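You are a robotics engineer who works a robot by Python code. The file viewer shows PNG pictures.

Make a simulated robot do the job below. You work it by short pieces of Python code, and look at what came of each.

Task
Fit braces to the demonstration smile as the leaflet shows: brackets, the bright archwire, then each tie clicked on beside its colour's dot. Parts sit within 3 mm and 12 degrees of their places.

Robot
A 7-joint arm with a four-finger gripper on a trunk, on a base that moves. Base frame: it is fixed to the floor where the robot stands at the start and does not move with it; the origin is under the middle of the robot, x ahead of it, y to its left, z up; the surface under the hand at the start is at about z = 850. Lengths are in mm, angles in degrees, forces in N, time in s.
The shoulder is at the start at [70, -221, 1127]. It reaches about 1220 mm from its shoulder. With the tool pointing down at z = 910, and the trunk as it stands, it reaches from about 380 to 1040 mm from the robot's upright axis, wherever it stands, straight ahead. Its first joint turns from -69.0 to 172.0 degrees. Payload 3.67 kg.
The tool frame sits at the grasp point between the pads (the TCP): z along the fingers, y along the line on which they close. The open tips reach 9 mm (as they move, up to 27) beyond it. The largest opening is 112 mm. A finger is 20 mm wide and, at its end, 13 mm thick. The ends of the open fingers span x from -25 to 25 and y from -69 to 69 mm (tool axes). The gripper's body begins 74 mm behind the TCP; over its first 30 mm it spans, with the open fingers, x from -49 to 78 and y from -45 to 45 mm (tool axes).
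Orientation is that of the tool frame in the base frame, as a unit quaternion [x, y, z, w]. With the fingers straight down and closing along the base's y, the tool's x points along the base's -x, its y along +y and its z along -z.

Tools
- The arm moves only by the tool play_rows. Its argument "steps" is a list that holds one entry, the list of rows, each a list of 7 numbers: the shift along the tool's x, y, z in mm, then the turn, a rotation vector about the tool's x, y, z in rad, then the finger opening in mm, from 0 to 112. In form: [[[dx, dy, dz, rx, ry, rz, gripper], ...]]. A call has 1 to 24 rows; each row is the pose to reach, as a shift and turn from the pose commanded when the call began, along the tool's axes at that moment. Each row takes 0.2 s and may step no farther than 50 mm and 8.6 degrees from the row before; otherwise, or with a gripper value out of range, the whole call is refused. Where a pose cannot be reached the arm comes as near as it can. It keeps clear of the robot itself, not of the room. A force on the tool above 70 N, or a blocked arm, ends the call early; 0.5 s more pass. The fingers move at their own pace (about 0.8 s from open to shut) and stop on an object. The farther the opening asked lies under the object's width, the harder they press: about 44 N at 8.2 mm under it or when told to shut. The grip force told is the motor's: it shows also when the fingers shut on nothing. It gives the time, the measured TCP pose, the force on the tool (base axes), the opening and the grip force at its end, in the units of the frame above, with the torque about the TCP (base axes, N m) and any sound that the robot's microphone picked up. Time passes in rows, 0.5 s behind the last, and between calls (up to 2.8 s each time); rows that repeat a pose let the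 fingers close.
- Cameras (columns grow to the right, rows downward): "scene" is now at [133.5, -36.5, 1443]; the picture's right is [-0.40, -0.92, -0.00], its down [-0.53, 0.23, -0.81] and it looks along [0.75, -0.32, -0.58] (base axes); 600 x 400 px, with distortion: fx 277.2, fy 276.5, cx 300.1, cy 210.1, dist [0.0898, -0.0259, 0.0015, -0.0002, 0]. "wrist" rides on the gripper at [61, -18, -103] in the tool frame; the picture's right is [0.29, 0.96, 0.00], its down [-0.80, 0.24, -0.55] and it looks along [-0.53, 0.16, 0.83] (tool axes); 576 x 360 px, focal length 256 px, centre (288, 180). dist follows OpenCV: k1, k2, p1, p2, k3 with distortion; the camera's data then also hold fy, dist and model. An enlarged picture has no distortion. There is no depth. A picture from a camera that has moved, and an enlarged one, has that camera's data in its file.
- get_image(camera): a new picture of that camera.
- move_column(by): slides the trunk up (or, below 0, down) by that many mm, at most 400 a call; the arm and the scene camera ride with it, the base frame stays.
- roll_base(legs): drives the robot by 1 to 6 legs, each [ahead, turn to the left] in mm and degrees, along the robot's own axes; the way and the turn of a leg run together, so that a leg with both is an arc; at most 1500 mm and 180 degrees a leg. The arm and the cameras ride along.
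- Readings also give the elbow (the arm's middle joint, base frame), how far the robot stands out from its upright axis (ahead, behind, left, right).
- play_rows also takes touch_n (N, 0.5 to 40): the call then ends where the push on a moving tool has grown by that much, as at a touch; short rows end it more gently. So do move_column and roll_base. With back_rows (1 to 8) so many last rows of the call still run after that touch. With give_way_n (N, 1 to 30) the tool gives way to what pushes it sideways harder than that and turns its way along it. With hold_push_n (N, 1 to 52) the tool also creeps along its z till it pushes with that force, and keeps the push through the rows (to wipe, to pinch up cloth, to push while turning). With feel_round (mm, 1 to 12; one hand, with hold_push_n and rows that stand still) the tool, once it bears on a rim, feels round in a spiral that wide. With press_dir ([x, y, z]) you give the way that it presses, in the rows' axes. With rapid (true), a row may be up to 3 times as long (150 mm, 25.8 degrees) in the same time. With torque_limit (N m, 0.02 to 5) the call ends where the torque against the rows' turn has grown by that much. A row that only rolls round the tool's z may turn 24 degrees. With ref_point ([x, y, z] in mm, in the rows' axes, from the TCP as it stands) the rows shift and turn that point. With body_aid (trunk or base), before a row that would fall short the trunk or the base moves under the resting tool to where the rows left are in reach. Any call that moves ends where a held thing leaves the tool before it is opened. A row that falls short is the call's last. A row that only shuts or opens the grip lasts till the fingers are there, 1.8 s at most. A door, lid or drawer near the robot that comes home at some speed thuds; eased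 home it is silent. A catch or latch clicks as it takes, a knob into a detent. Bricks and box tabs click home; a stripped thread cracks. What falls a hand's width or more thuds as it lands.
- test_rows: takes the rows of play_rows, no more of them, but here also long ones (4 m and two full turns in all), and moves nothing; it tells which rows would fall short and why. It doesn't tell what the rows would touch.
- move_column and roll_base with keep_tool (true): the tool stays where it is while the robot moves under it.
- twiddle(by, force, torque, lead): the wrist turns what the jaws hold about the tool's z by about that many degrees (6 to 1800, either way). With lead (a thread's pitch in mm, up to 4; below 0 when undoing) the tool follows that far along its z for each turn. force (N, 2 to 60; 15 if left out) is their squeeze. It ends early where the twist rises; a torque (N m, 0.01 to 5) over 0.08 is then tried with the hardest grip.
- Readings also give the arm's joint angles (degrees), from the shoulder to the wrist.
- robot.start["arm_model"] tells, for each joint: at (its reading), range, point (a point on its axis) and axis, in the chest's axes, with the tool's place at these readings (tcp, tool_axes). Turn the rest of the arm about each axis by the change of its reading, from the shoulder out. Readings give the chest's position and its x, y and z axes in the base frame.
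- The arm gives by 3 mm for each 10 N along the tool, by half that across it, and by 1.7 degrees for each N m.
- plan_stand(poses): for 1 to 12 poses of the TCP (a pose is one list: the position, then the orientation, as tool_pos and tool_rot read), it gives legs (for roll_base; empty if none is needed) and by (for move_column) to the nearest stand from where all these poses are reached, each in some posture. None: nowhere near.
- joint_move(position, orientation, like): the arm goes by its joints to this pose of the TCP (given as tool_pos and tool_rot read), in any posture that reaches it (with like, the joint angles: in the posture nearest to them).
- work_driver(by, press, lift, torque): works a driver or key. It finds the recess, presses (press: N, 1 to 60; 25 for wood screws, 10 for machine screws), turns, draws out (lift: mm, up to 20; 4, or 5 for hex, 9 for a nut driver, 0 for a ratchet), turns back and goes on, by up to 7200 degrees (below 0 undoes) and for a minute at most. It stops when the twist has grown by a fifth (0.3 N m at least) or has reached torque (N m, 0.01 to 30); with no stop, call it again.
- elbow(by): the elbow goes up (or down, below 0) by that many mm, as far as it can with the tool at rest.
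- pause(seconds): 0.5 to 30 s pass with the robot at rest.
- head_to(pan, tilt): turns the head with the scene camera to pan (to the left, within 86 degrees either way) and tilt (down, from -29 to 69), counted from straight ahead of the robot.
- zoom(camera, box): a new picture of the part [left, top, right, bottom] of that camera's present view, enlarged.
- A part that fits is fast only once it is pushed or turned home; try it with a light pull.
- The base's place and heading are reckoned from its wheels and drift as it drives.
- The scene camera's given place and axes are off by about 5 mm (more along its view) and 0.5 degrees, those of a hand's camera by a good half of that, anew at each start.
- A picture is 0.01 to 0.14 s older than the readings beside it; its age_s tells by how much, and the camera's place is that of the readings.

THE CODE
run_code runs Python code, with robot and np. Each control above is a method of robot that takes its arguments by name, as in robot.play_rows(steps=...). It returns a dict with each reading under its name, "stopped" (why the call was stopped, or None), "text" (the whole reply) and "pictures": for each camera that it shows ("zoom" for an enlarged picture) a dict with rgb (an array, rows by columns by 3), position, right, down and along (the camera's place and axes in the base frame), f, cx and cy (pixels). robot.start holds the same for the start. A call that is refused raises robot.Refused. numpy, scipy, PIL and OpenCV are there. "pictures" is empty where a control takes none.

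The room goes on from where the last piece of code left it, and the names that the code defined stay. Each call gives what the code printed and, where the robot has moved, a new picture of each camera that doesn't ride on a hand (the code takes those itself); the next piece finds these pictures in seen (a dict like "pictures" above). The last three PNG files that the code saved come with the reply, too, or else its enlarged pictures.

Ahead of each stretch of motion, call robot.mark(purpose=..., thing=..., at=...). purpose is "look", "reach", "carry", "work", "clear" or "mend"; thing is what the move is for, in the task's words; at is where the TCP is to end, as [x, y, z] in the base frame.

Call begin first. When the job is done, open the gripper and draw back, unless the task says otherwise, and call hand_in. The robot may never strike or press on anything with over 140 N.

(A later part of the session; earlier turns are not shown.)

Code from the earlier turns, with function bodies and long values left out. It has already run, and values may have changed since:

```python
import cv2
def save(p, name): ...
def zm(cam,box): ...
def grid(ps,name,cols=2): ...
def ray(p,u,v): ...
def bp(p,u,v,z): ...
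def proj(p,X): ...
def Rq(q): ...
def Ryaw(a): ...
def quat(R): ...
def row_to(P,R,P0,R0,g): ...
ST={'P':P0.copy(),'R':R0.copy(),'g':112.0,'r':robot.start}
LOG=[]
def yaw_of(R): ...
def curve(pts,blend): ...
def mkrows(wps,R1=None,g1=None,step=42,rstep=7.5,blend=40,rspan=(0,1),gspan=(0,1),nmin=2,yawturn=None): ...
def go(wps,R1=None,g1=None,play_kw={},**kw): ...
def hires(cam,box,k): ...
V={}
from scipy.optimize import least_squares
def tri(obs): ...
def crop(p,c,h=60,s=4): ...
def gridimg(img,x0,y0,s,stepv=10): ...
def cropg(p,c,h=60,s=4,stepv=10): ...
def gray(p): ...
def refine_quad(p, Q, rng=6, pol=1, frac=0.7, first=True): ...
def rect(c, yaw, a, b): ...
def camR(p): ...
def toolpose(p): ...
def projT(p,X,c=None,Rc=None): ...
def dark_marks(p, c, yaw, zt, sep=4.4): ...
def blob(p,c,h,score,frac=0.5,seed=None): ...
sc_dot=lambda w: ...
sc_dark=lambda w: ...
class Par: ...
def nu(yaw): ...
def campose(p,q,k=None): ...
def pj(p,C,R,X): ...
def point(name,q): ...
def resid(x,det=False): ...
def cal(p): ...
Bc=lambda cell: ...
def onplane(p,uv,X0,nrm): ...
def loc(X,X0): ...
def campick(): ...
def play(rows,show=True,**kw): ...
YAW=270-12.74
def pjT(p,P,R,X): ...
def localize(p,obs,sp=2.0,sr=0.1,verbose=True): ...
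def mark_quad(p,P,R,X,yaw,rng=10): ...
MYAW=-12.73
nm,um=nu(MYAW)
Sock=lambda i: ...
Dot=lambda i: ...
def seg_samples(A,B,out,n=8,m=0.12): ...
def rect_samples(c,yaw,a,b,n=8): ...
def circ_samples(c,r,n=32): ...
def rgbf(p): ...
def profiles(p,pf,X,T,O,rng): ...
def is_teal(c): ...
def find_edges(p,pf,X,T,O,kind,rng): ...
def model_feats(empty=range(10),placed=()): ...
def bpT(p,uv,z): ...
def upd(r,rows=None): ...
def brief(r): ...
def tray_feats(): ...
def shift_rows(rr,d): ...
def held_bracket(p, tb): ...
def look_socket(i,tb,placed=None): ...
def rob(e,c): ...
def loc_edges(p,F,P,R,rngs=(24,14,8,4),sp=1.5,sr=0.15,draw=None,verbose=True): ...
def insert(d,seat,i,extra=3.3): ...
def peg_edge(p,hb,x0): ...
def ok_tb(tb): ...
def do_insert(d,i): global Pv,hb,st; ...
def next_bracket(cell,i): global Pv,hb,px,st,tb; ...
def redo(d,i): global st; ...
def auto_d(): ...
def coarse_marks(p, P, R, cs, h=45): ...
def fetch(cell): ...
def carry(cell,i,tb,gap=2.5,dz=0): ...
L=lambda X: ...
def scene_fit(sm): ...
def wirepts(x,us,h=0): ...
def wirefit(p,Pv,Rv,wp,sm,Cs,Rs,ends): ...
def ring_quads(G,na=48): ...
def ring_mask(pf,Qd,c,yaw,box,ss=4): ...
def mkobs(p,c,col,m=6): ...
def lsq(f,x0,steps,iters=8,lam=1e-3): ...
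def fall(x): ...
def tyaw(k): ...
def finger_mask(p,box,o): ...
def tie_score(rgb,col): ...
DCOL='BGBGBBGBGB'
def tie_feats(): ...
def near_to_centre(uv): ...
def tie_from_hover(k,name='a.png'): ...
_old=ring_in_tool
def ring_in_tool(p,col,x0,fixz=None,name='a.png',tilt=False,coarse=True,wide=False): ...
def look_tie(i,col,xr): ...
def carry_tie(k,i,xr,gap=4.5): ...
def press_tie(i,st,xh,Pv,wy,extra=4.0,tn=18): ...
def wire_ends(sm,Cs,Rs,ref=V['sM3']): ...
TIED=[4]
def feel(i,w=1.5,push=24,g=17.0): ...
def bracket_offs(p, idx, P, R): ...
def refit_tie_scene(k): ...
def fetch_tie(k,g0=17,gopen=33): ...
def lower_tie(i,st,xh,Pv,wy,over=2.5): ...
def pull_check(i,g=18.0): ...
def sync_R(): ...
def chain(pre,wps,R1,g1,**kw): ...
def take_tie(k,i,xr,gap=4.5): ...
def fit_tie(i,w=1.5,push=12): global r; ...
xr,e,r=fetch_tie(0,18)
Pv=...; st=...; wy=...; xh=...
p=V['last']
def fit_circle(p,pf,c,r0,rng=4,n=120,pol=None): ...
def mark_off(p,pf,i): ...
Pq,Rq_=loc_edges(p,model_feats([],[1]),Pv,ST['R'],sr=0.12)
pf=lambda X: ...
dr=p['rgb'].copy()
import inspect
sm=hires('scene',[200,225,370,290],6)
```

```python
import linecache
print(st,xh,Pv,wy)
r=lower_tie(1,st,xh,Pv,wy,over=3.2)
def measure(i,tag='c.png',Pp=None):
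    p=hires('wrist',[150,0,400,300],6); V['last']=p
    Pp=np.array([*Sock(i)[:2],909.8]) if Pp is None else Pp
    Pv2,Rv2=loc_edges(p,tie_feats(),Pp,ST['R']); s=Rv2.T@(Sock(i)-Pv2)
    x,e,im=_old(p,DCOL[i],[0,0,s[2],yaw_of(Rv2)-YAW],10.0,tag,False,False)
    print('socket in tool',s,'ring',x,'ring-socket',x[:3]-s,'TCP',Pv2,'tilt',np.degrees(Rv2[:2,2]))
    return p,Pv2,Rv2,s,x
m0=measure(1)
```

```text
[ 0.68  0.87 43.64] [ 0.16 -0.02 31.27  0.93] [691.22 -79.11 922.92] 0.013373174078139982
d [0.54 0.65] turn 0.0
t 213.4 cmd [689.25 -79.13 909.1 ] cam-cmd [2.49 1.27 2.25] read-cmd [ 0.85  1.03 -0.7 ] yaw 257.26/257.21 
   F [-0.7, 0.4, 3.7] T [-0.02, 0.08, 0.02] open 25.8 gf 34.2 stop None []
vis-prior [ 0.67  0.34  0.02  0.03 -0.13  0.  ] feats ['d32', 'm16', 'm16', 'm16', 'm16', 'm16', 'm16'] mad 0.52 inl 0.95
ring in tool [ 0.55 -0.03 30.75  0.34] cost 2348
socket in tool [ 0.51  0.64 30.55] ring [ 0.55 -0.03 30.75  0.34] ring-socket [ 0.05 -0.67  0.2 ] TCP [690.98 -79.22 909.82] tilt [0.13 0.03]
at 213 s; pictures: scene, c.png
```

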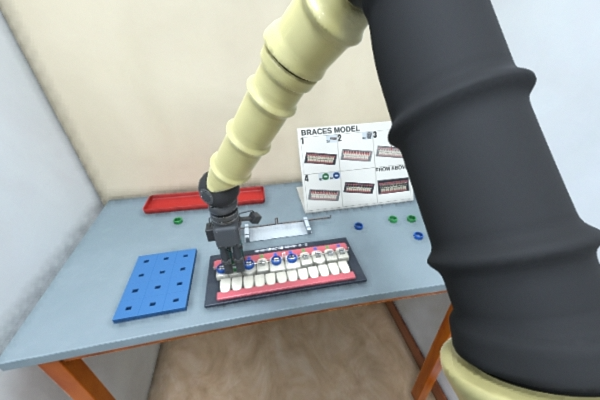

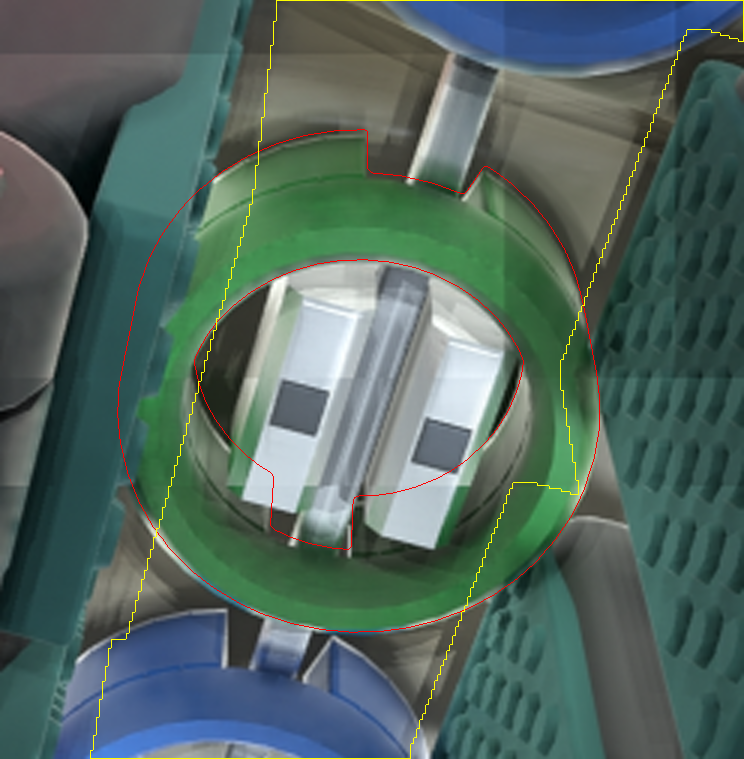

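```python
def raw(rows,**kw):
    r=robot.play_rows(steps=[rows],**kw); ST['r']=r
    LOG.append({k:v for k,v in r.items() if k!='pictures'})
    print('t',r['clock'],'F',r['contact_force'],'T',r['ft_torque'],'heard',r.get('heard'),'stop',r['stopped'])
    return r
r=raw([[0,0.35,0,0,0,0,18]]*5,hold_push_n=9)
print(r['text'])
m1=measure(1)
```

```text
t 214.7 F [-0.9, 0.7, 7.0] T [0.01, 0.1, -0.01] heard None stop None
clock: 214.7
tool_pos: [690.2, -78.1, 908.3]
tool_rot: [-0.623, 0.782, 0.002, -0.001]
contact_force: [-0.9, 0.7, 7.0]
mean force: [-1.19, -0.1, 8.99]
ft_torque: [0.01, 0.1, -0.01]
opening: 25.8
grip_force: 34.8
joint angles: [139.0, 5.6, 21.4, 109.5, -30.7, -36.8, -38.6]
elbow: [436.8, -258.9, 1497.3]
joints allow a turn about the tool's z of: [110.0, -160.0]
trunk travel left (down, up): [-575.0, 265.0]
robot x, y, heading: [2.3, -3.9, 0.2]
stands out: [762.0, 280.0, 300.0, 334.0]
chest position: [0.4, 0.3, 1128.0]
chest axes: [[1.0, 0.0, 0.0003], [0.0, 1.0, 0.0002], [-0.0003, -0.0002, 1.0]]
head pan, tilt: [-23.3, 35.5]
vis-prior [ 0.72  0.33 -0.    0.03 -0.14 -0.  ] feats ['d32', 'm16', 'm16', 'm15', 'm16', 'm16', 'm16'] mad 0.50 inl 0.94
ring in tool [ 0.6  -0.07 30.68  0.38] cost 2329
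socket in tool [ 0.51  0.7  30.52] ring [ 0.6  -0.07 30.68  0.38] ring-socket [ 0.08 -0.77  0.16] TCP [691.03 -79.22 909.8 ] tilt [0.14 0.03]
at 215 s; pictures: scene, c.png
```

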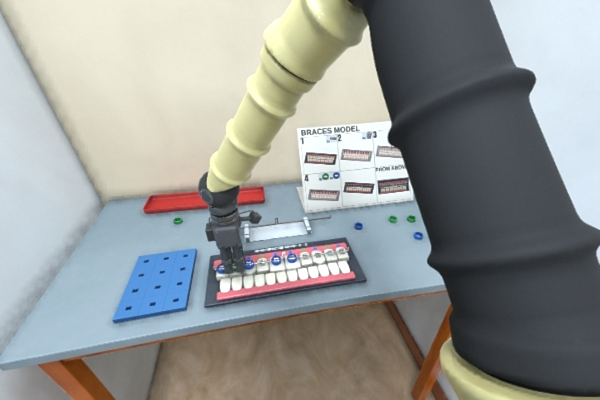

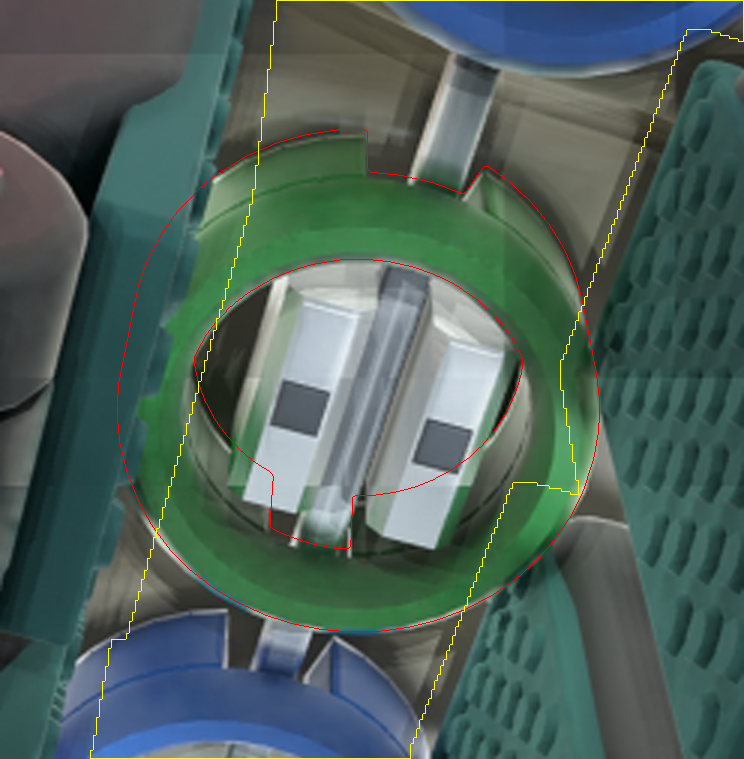

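```python
r=raw([[0,0.35,0,0,0,0,18],[0,0.7,0,0,0,0,18],[0,0.7,0,0,0,0,18]],hold_push_n=8)
print(r.get('mean force'))
m2=measure(1)
```

```text
t 215.5 F [2.4, 1.0, 9.7] T [0.02, -0.01, 0.03] heard None stop None
None
vis-prior [ 0.63  0.37  0.03  0.01 -0.16  0.01] feats ['d32', 'm16', 'm16', 'm15', 'm15', 'm16', 'm16'] mad 0.53 inl 0.90
ring in tool [ 0.53 -0.06 30.78  0.39] cost 2339
socket in tool [ 0.52  0.61 30.55] ring [ 0.53 -0.06 30.78  0.39] ring-socket [ 0.01 -0.68  0.23] TCP [690.94 -79.19 909.83] tilt [0.16 0.01]
at 216 s; pictures: scene, c.png
```

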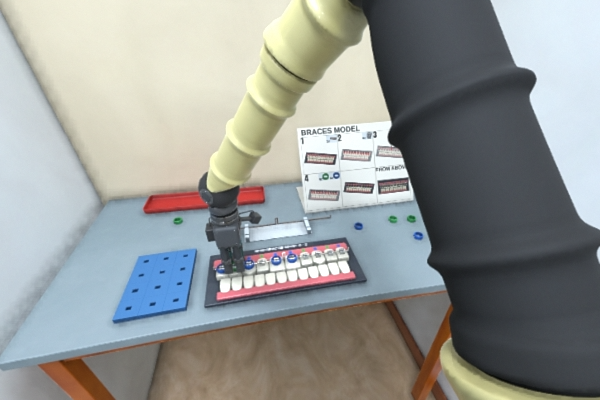

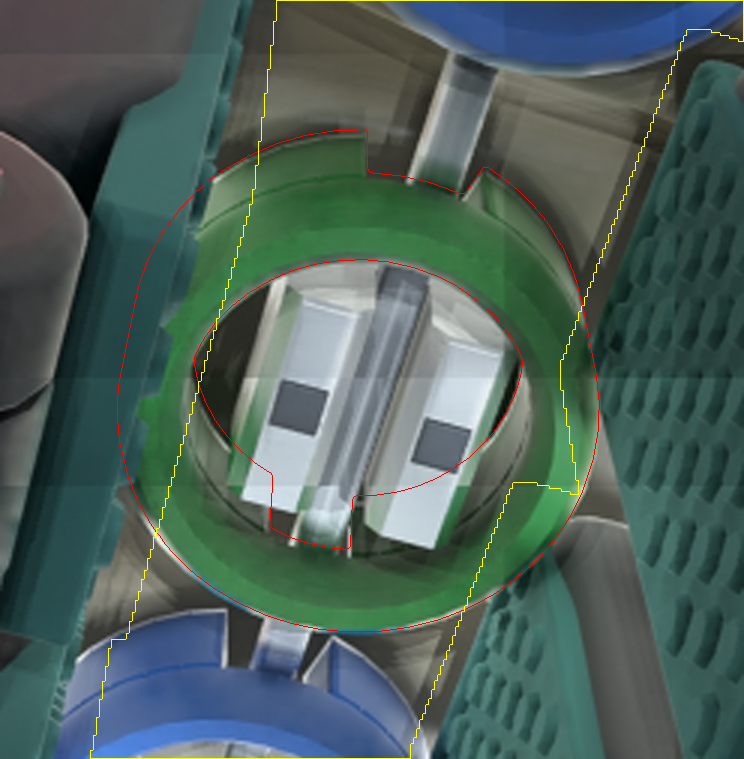

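```python
r=raw([[0,0.25,0,0,0,0,18],[0,0.5,0,0,0,0,18],[0,0.5,0,0,0,0,18]],hold_push_n=8)
m3=measure(1)
```

```text
t 216.3 F [1.6, -0.3, 7.2] T [-0.05, 0.05, 0.03] heard None stop None
vis-prior [ 0.45  0.35  0.04  0.01 -0.16  0.01] feats ['d32', 'm16', 'm16', 'm15', 'm16', 'm16', 'm16'] mad 0.54 inl 0.90
ring in tool [ 0.52 -0.08 30.82  0.5 ] cost 2326
socket in tool [ 0.47  0.44 30.57] ring [ 0.52 -0.08 30.82  0.5 ] ring-socket [ 0.05 -0.53  0.25] TCP [690.76 -79.2  909.84] tilt [0.16 0.01]
at 216 s; pictures: scene, c.png
```

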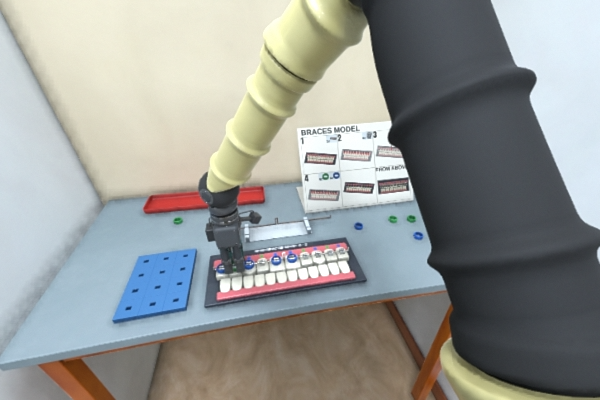

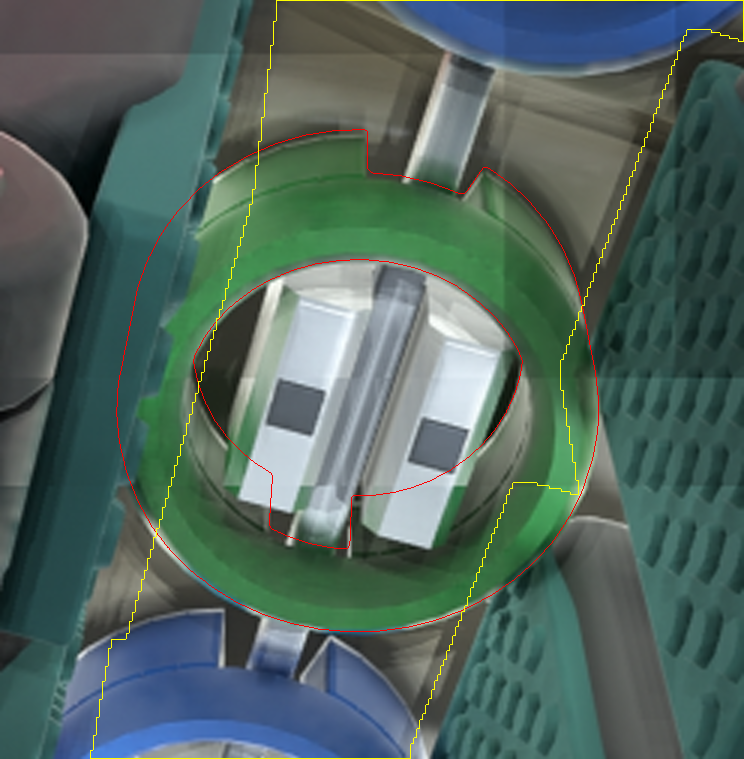

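```python
r=raw([[0,0.2,0,0,0,0,18],[0,0.4,0,0,0,0,18],[0,0.6,0,0,0,0,18],[0,0.6,0,0,0,0,18]],hold_push_n=8)
m4=measure(1)
```

```text
t 217.3 F [1.3, -0.8, 9.6] T [-0.06, 0.02, 0.05] heard None stop None
vis-prior [-0.62  0.28  0.03  0.03 -0.16  0.02] feats ['d32', 'm16', 'm16', 'm15', 'm16', 'm16', 'm16'] mad 0.55 inl 0.90
ring in tool [ 0.51  0.01 30.8  -0.01] cost 2259
socket in tool [ 0.17 -0.58 30.56] ring [ 0.51  0.01 30.8  -0.01] ring-socket [0.34 0.59 0.24] TCP [689.69 -79.27 909.83] tilt [0.16 0.03]
at 217 s; pictures: scene, c.png
```

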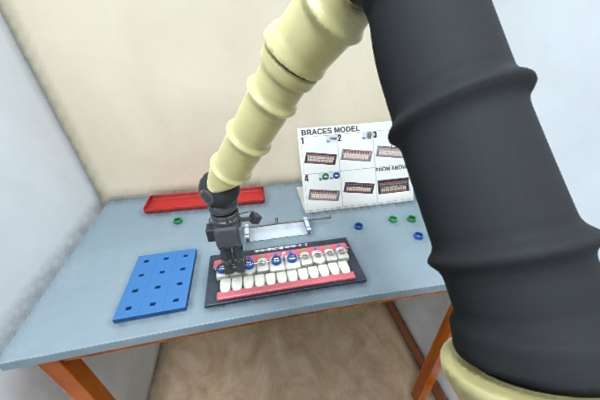

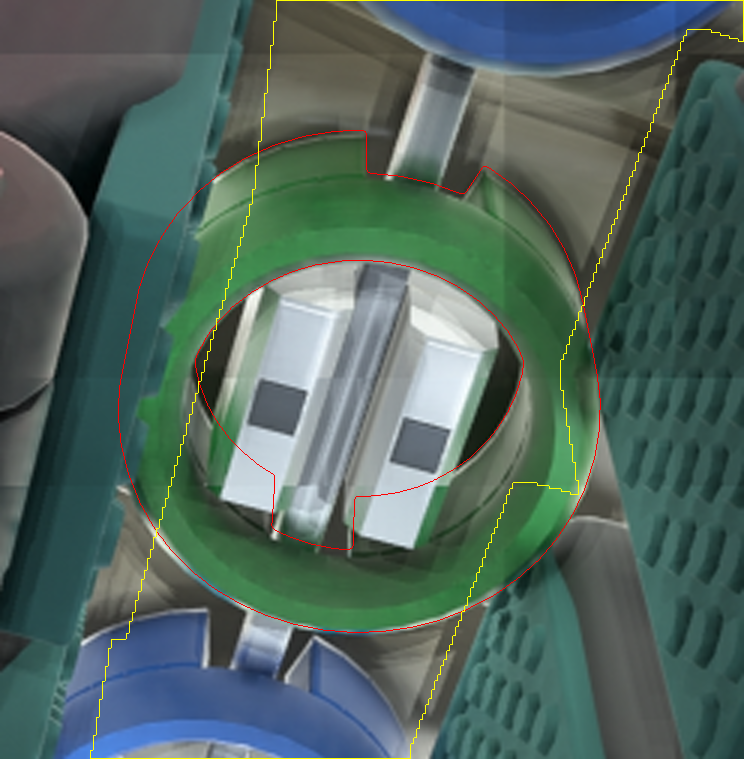

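```python
r=raw([[0,0.15,0,0,0,0,18],[0,0.3,0,0,0,0,18],[0,0.3,0,0,0,0,18]],hold_push_n=8)
m5=measure(1)
```

```text
t 218.1 F [1.0, -1.2, 7.5] T [-0.03, 0.02, 0.01] heard None stop None
vis-prior [-0.71  0.38  0.02  0.01 -0.15  0.02] feats ['d32', 'm16', 'm16', 'm15', 'm16', 'm16', 'm16'] mad 0.56 inl 0.91
ring in tool [ 0.51  0.03 30.83 -0.04] cost 2243
socket in tool [ 0.24 -0.7  30.55] ring [ 0.51  0.03 30.83 -0.04] ring-socket [0.27 0.72 0.29] TCP [689.6  -79.17 909.82] tilt [0.15 0.01]
at 218 s; pictures: scene, c.png
```

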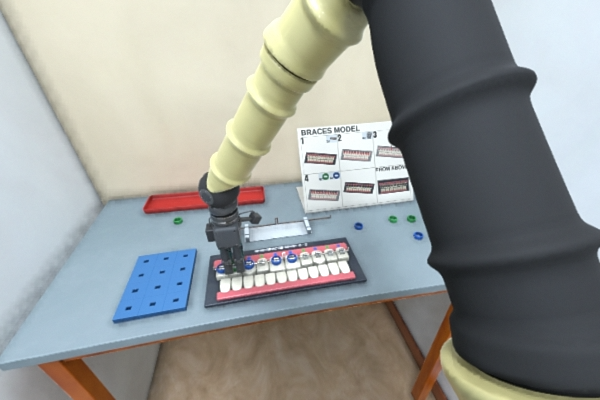

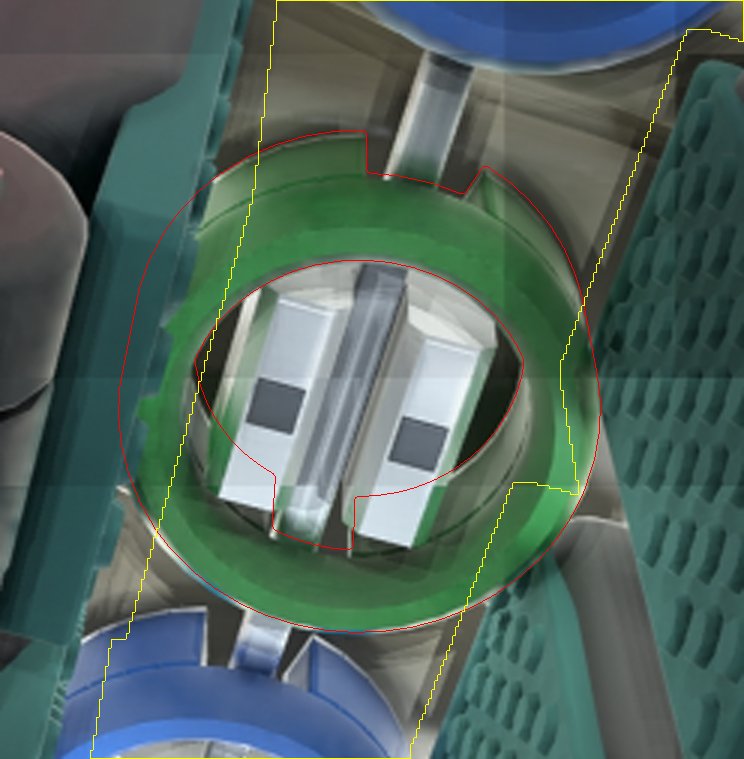

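```python
r=raw([[0,0.2,0,0,0,0,18],[0,0.4,0,0,0,0,18],[0,0.4,0,0,0,0,18]],hold_push_n=8)
m6=measure(1)
```

```text
t 218.9 F [1.2, -0.9, 8.0] T [-0.04, 0.03, 0.02] heard None stop None
vis-prior [-0.81  0.46  0.02  0.01 -0.15  0.02] feats ['d32', 'm16', 'm16', 'm15', 'm16', 'm16', 'm16'] mad 0.53 inl 0.91
ring in tool [ 0.51  0.03 30.8   0.08] cost 2165
socket in tool [ 0.29 -0.81 30.55] ring [ 0.51  0.03 30.8   0.08] ring-socket [0.22 0.85 0.25] TCP [689.5  -79.1  909.82] tilt [0.15 0.01]
at 219 s; pictures: scene, c.png
```

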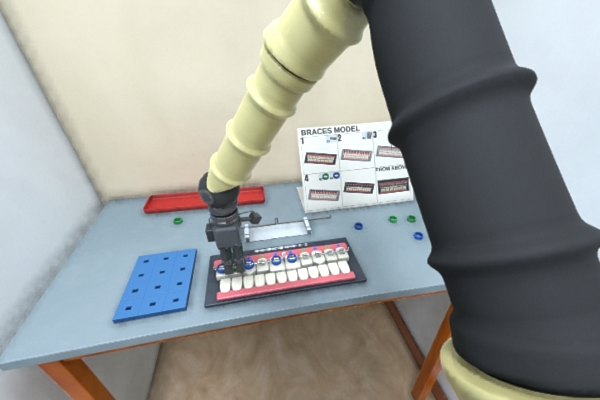

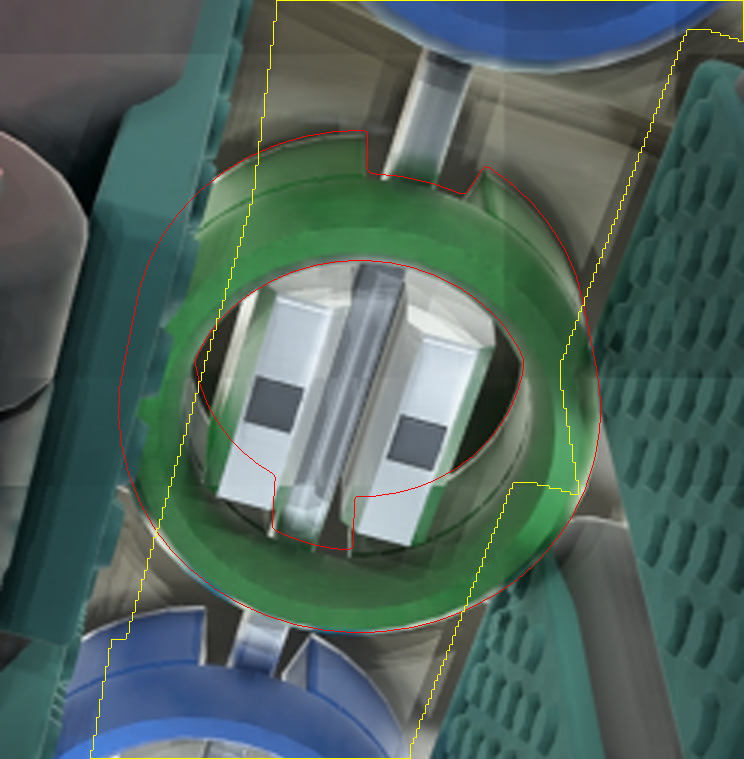

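```python
r=raw([[0,0.25,0,0,0,0,18],[0,0.5,0,0,0,0,18],[0,0.5,0,0,0,0,18]],hold_push_n=8)
m7=measure(1)
```

```text
t 219.7 F [4.3, -2.3, 6.3] T [-0.06, 0.05, 0.04] heard pop, snap stop None
vis-prior [-0.84  0.49  0.03 -0.02 -0.13  0.01] feats ['d32', 'm16', 'm16', 'm15', 'm16', 'm16', 'm16'] mad 0.65 inl 0.90
ring in tool [ 0.49  0.06 30.87 -0.06] cost 2139
socket in tool [ 0.3  -0.86 30.56] ring [ 0.49  0.06 30.87 -0.06] ring-socket [0.19 0.91 0.31] TCP [689.47 -79.06 909.83] tilt [ 0.13 -0.02]
at 220 s; pictures: scene, c.png
```

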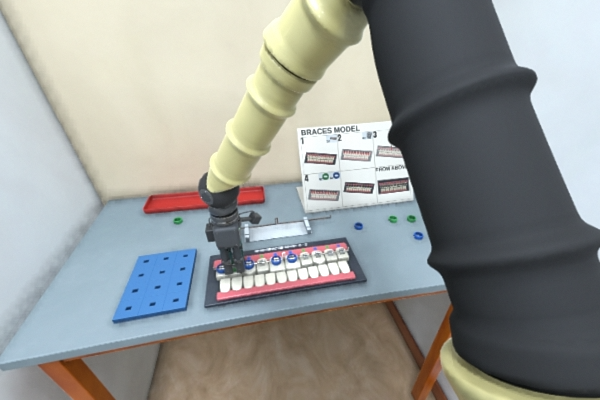

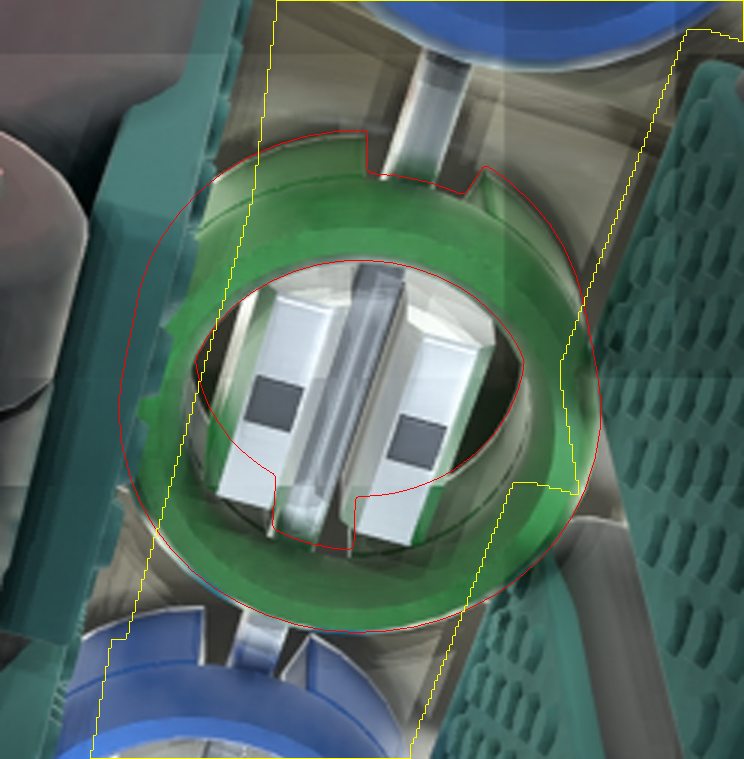

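```python
Pb,Rb=bracket_offs(m7[0],[1],m7[1],m7[2])
r=raw([[0,-0.3,0,0,0,0,18],[0,-0.6,0,0,0,0,18],[0,-0.6,0,0,0,0,18]],hold_push_n=8)
m8=measure(1)
Pb,Rb=bracket_offs(m8[0],[1],m8[1],m8[2])
```

```text
vis-prior [-0.25  0.   -0.24  0.13 -0.53 -0.06] feats ['d32', 'm16', 'm16', 'm16', 'm16'] mad 0.43 inl 1.00
bracket 1 off n,u [-0.13 -0.13] 39
t 220.5 F [0.7, -1.2, 7.0] T [-0.05, 0.14, 0.04] heard None stop None
vis-prior [-0.78  0.45  0.01  0.   -0.12  0.02] feats ['d32', 'm16', 'm16', 'm16', 'm16', 'm16', 'm16'] mad 0.62 inl 0.91
ring in tool [ 0.53  0.05 30.79 -0.22] cost 2169
socket in tool [ 0.29 -0.8  30.54] ring [ 0.53  0.05 30.79 -0.22] ring-socket [0.24 0.85 0.25] TCP [689.53 -79.1  909.81] tilt [0.12 0.  ]
vis-prior [-0.23 -0.01 -0.22  0.13 -0.49 -0.05] feats ['d32', 'm16', 'm16', 'm16', 'm16'] mad 0.44 inl 1.00
bracket 1 off n,u [-0.13 -0.13] 39
at 221 s; pictures: scene, c.png
```

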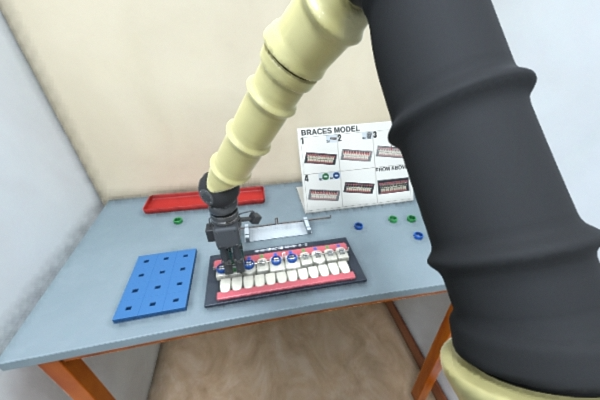

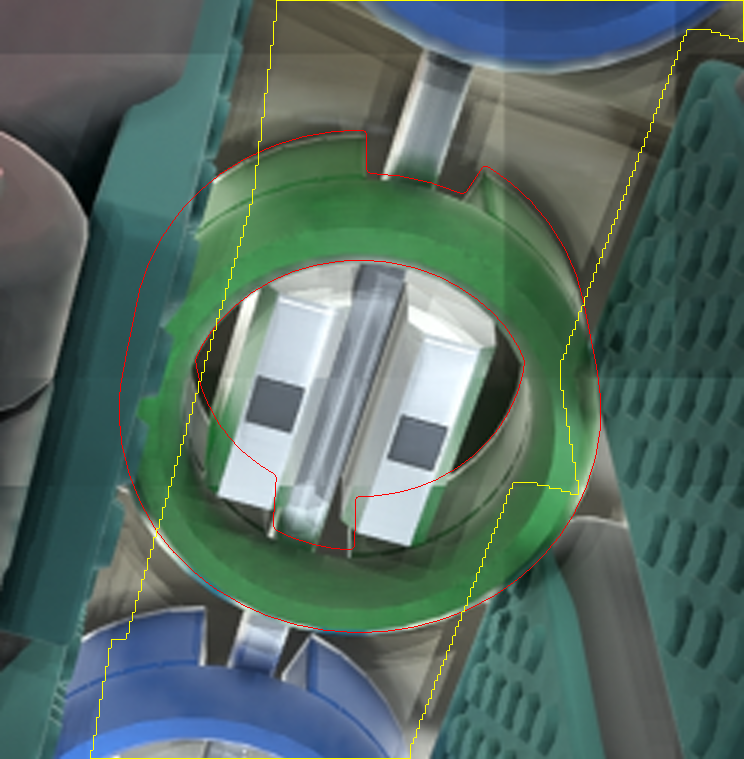

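```python
import io,contextlib
for nm_,m in zip(range(9),[m0,m1,m2,m3,m4,m5,m6,m7,m8]):
    buf=io.StringIO()
    with contextlib.redirect_stdout(buf):
        Pb,Rb=bracket_offs(m[0],[1],m[1],m[2])
    print(nm_,[l for l in buf.getvalue().split('\n') if l.startswith('bracket')], 'ring-sock',m[4][:3]-m[3])
print('nm',nm,'um',um,'tool y',ST['R'][:,1])
# difference pictures
a=m6[0]['rgb'].astype(float); b=m7[0]['rgb'].astype(float); c=m8[0]['rgb'].astype(float)
print(a.shape)
from PIL import Image
d1=np.clip(128+3*(b-a),0,255).astype(np.uint8); d2=np.clip(128+3*(c-a),0,255).astype(np.uint8)
Image.fromarray(np.hstack([d1[500:1250,450:1200],d2[500:1250,450:1200]])).save('d.png')
```

```text
0 ['bracket 1 off n,u [-0.12 -0.1 ] 40'] ring-sock [ 0.05 -0.67  0.2 ]
1 ['bracket 1 off n,u [-0.11 -0.1 ] 39'] ring-sock [ 0.08 -0.77  0.16]
2 ['bracket 1 off n,u [-0.11 -0.1 ] 39'] ring-sock [ 0.01 -0.68  0.23]
3 ['bracket 1 off n,u [-0.12 -0.1 ] 40'] ring-sock [ 0.05 -0.53  0.25]
4 ['bracket 1 off n,u [-0.12 -0.09] 39'] ring-sock [0.34 0.59 0.24]
5 ['bracket 1 off n,u [-0.12 -0.1 ] 40'] ring-sock [0.27 0.72 0.29]
6 ['bracket 1 off n,u [-0.11 -0.1 ] 38'] ring-sock [0.22 0.85 0.25]
7 ['bracket 1 off n,u [-0.13 -0.13] 39'] ring-sock [0.19 0.91 0.31]
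8 ['bracket 1 off n,u [-0.13 -0.13] 39'] ring-sock [0.24 0.85 0.25]
nm [ 0.98 -0.22  0.  ] um [0.22 0.98 0.  ] tool y [-0.98  0.22 -0.  ]
(1800, 1500, 3)
at 221 s; pictures: d.png
```

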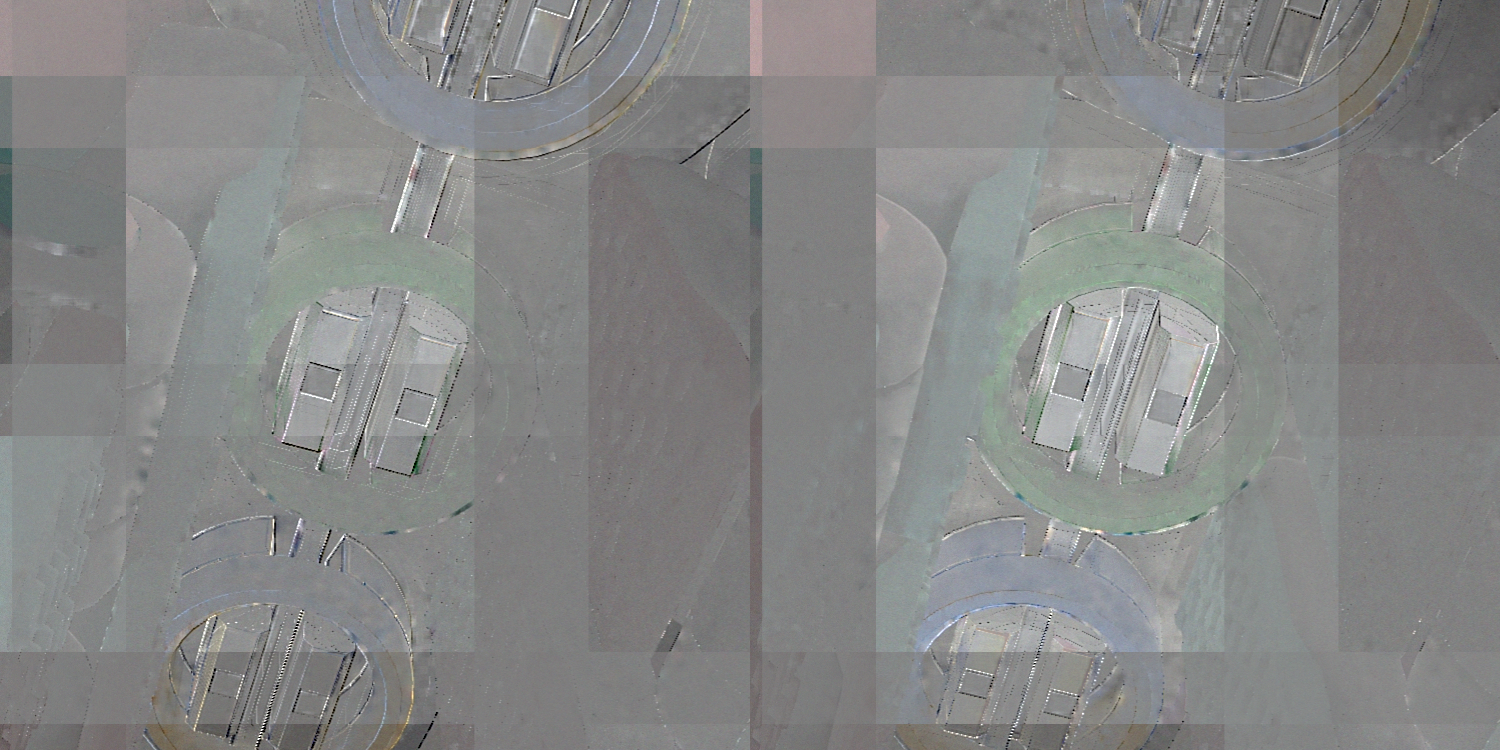

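```python
robot.mark(purpose='work',thing='light pull on the tie',at=[689.5,-79.1,910.3])
r=raw([[0,0,-1.4,0,0,0,18],[0,0,-2.6,0,0,0,18],[0,0,-3.3,0,0,0,18],[0,0,-3.3,0,0,0,18],[0,0,-3.3,0,0,0,18]])
print(r.get('mean force'))
m9=measure(1)
Pb,Rb=bracket_offs(m9[0],[1],m9[1],m9[2])
```

```text
t 221.6 F [4.1, -1.7, -2.5] T [-0.03, 0.03, -0.03] heard None stop None
[4.64, -1.74, -2.44]
vis-prior [-0.75  0.43  0.04 -0.01 -0.12 -0.01] feats ['d32', 'm16', 'm16', 'm16', 'm16', 'm16', 'm16'] mad 0.65 inl 0.89
ring in tool [ 0.5   0.05 30.83  0.04] cost 2187
socket in tool [ 0.26 -0.76 30.57] ring [ 0.5   0.05 30.83  0.04] ring-socket [0.24 0.81 0.26] TCP [689.56 -79.12 909.84] tilt [ 0.12 -0.01]
vis-prior [-0.24  0.   -0.24  0.13 -0.5  -0.05] feats ['d32', 'm16', 'm16', 'm16', 'm16'] mad 0.45 inl 1.00
bracket 1 off n,u [-0.13 -0.13] 39
at 222 s; pictures: scene, c.png
```

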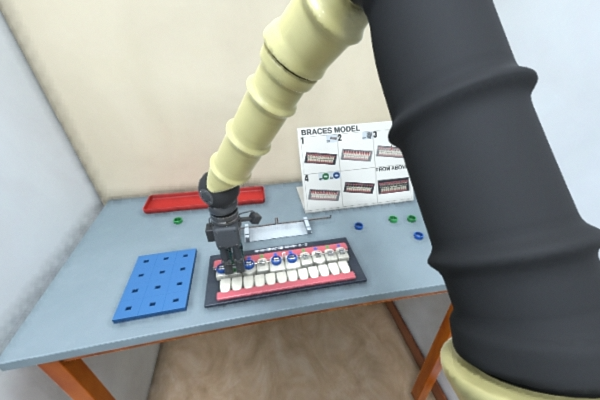

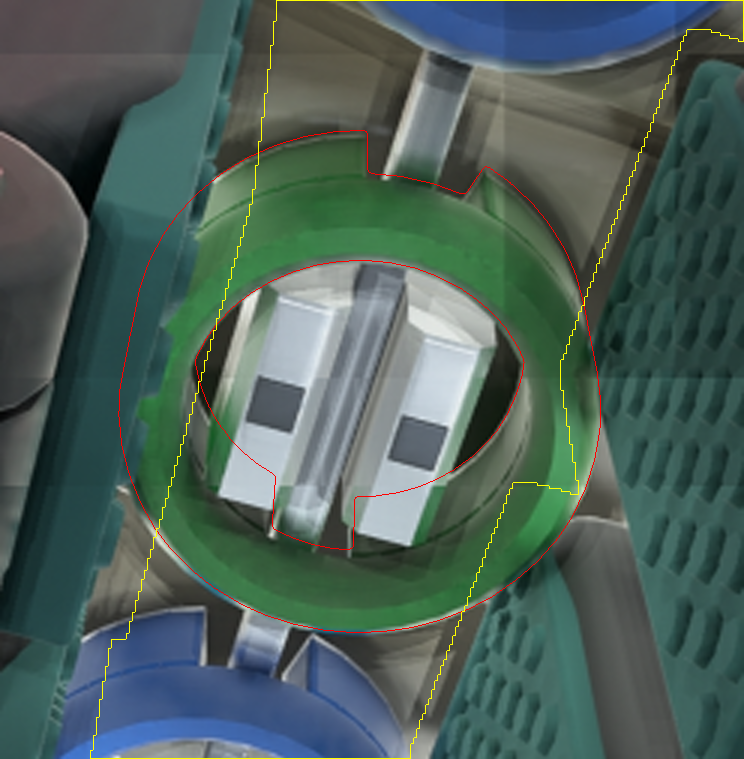

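```python
Fl=ST['R'].T@np.array([4.64,-1.74,0]); print(Fl)
d=Fl/5.0
r=raw([[d[0]*0.5,d[1]*0.5,0,0,0,0,18]]+[[d[0],d[1],0,0,0,0,18]]*3)
print(r.get('mean force'))
m10=measure(1)
Pb,Rb=bracket_offs(m10[0],[1],m10[1],m10[2])
```

```text
[ 0.67 -4.91 -0.  ]
t 222.5 F [2.9, -0.4, -2.2] T [-0.02, 0.04, 0.02] heard None stop None
[2.88, -0.16, -2.68]
vis-prior [-0.72  0.41  0.03  0.01 -0.11 -0.01] feats ['d32', 'm16', 'm16', 'm16', 'm16', 'm16', 'm16'] mad 0.66 inl 0.92
ring in tool [ 0.47  0.06 30.84 -0.12] cost 2207
socket in tool [ 0.25 -0.74 30.56] ring [ 0.47  0.06 30.84 -0.12] ring-socket [0.21 0.8  0.28] TCP [689.58 -79.15 909.83] tilt [0.11 0.01]
vis-prior [-0.23 -0.01 -0.23  0.13 -0.49 -0.05] feats ['d32', 'm16', 'm16', 'm16', 'm16'] mad 0.41 inl 1.00
bracket 1 off n,u [-0.13 -0.13] 39
at 223 s; pictures: scene, c.png
```

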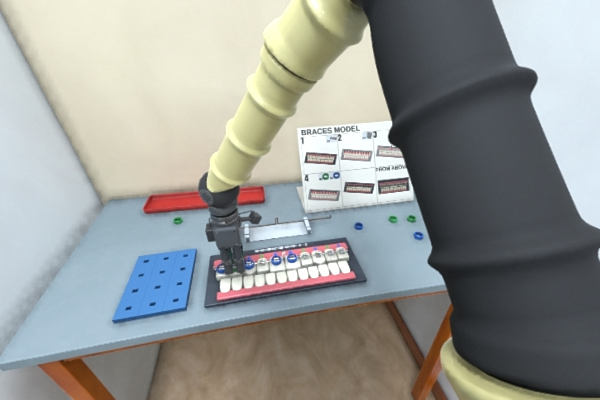

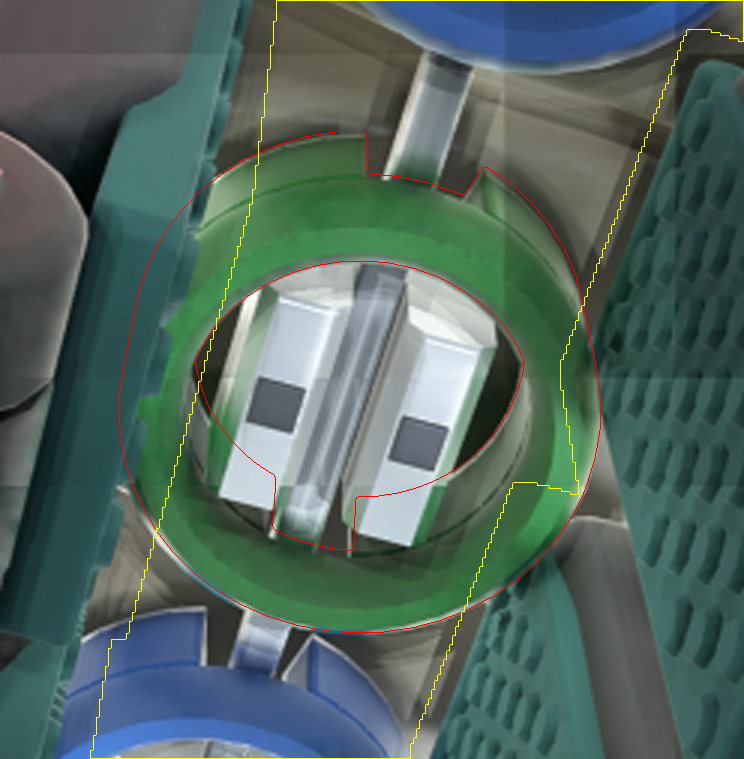

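```python
Fl=ST['R'].T@np.array([2.88,-0.16,0]); d=Fl/2.5
r=raw([[d[0]*0.5,d[1]*0.5,0,0,0,0,18]]+[[d[0],d[1],0,0,0,0,18]]*3)
print(r.get('mean force'))
m11=measure(1)
Pb,Rb=bracket_offs(m11[0],[1],m11[1],m11[2])
```

```text
t 223.4 F [1.0, -2.5, -0.8] T [-0.1, 0.12, 0.01] heard None stop None
[0.84, -3.31, -1.47]
vis-prior [-0.13 -0.07  0.19 -0.02 -0.08 -0.04] feats ['d32', 'm16', 'm16', 'm15', 'm16', 'm16', 'm16'] mad 0.62 inl 0.94
ring in tool [ 0.45 -0.01 30.95  0.29] cost 2343
socket in tool [-0.1  -0.06 30.72] ring [ 0.45 -0.01 30.95  0.29] ring-socket [0.55 0.05 0.23] TCP [690.18 -79.63 909.99] tilt [ 0.08 -0.02]
vis-prior [-0.2  -0.   -0.2   0.1  -0.42 -0.04] feats ['d32', 'm16', 'm16', 'm16', 'm16'] mad 0.43 inl 1.00
bracket 1 off n,u [-0.13 -0.13] 39
at 223 s; pictures: scene, c.png
```

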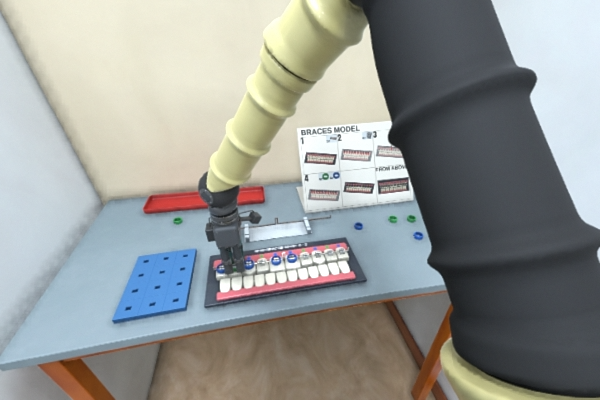

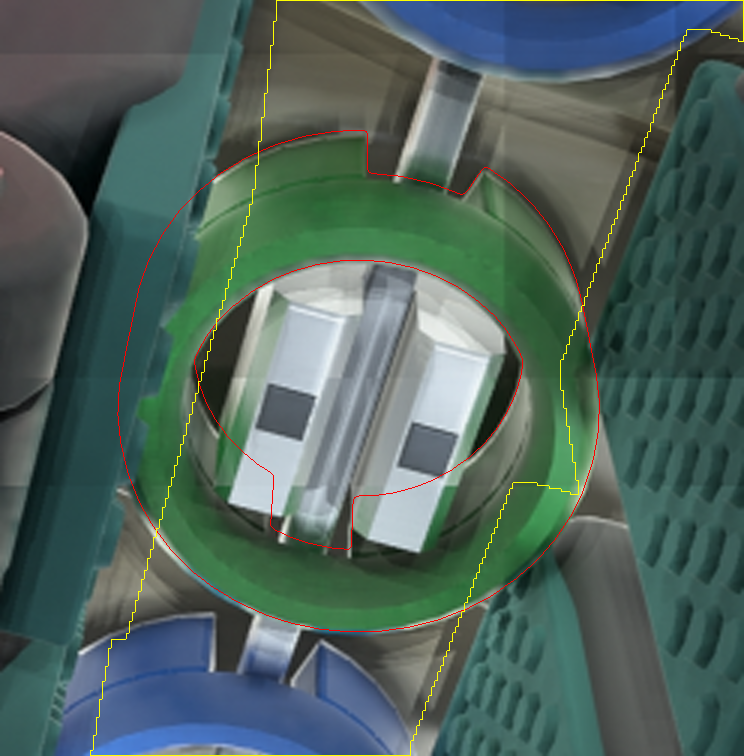

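```python
Fl=ST['R'].T@np.array([0.84,-3.31,0]); d=Fl/4.5
r=raw([[d[0]*0.5,d[1]*0.5,-0.2,0,0,0,18]]+[[d[0],d[1],-0.4,0,0,0,18]]*3)
print(r.get('mean force'))
m12=measure(1)
Pb,Rb=bracket_offs(m12[0],[1],m12[1],m12[2])
```

```text
t 224.3 F [-0.2, -0.6, 0.7] T [-0.03, 0.11, 0.02] heard None stop None
[-0.51, -0.59, 0.53]
vis-prior [-0.12 -0.11  0.21  0.02 -0.08 -0.03] feats ['d32', 'm16', 'm16', 'm15', 'm16', 'm16', 'm16'] mad 0.61 inl 0.95
ring in tool [ 0.48 -0.03 30.89  0.28] cost 2350
socket in tool [-0.11 -0.06 30.73] ring [ 0.48 -0.03 30.89  0.28] ring-socket [0.59 0.03 0.15] TCP [690.19 -79.66 910.01] tilt [0.08 0.02]
vis-prior [-0.2  -0.01 -0.22  0.14 -0.41 -0.04] feats ['d32', 'm16', 'm16', 'm16', 'm16'] mad 0.41 inl 1.00
bracket 1 off n,u [-0.13 -0.13] 39
at 224 s; pictures: scene, c.png
```

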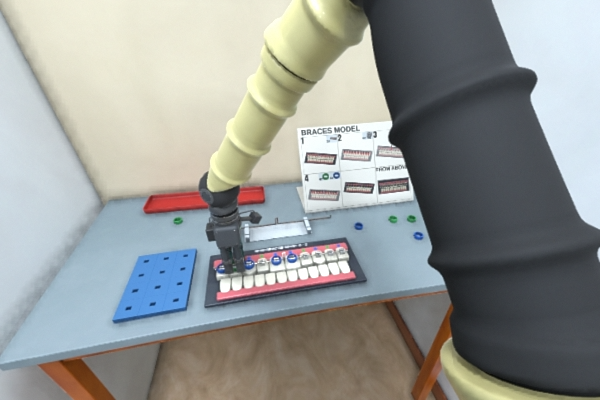

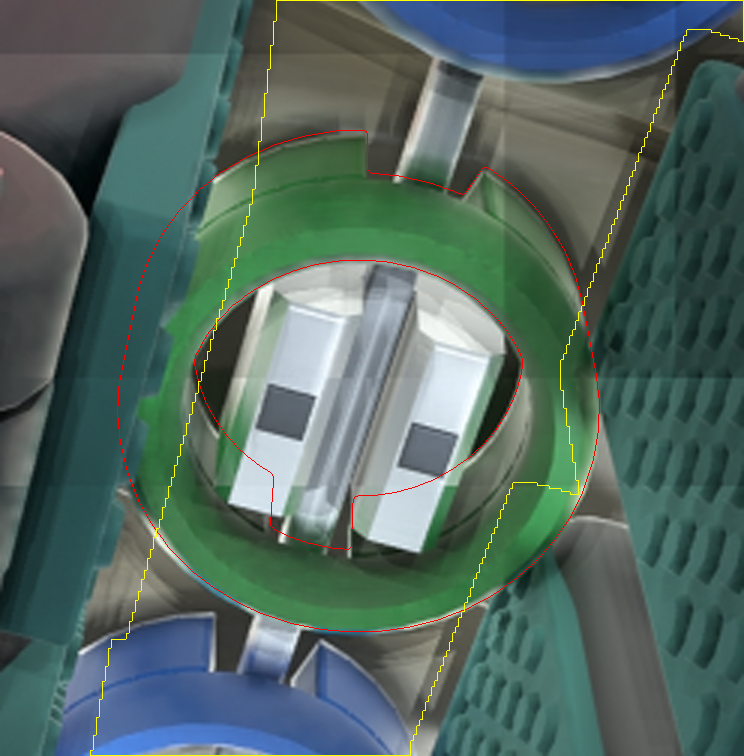

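```python
r=raw([[0,0,-0.6,0,0,0,18]]+[[0,0,-1.1,0,0,0,18]]*3)
print(r.get('mean force'))
m13=measure(1)
Pb,Rb=bracket_offs(m13[0],[1],m13[1],m13[2])
```

```text
t 225.2 F [-2.3, 1.8, -1.8] T [0.03, 0.14, 0.0] heard None stop None
[-2.86, 1.6, -1.63]
vis-prior [-0.09 -0.15  0.18  0.08 -0.03 -0.05] feats ['d32', 'm16', 'm16', 'm15', 'm16', 'm16', 'm16'] mad 0.57 inl 0.94
ring in tool [ 0.48  0.04 30.89  0.14] cost 2331
socket in tool [-0.12 -0.05 30.71] ring [ 0.48  0.04 30.89  0.14] ring-socket [0.6  0.09 0.18] TCP [690.22 -79.7  909.98] tilt [0.03 0.08]
vis-prior [-0.17 -0.02 -0.2   0.15 -0.34 -0.03] feats ['d32', 'm16', 'm16', 'm16', 'm16'] mad 0.43 inl 1.00
bracket 1 off n,u [-0.13 -0.13] 39
at 225 s; pictures: scene, c.png
```

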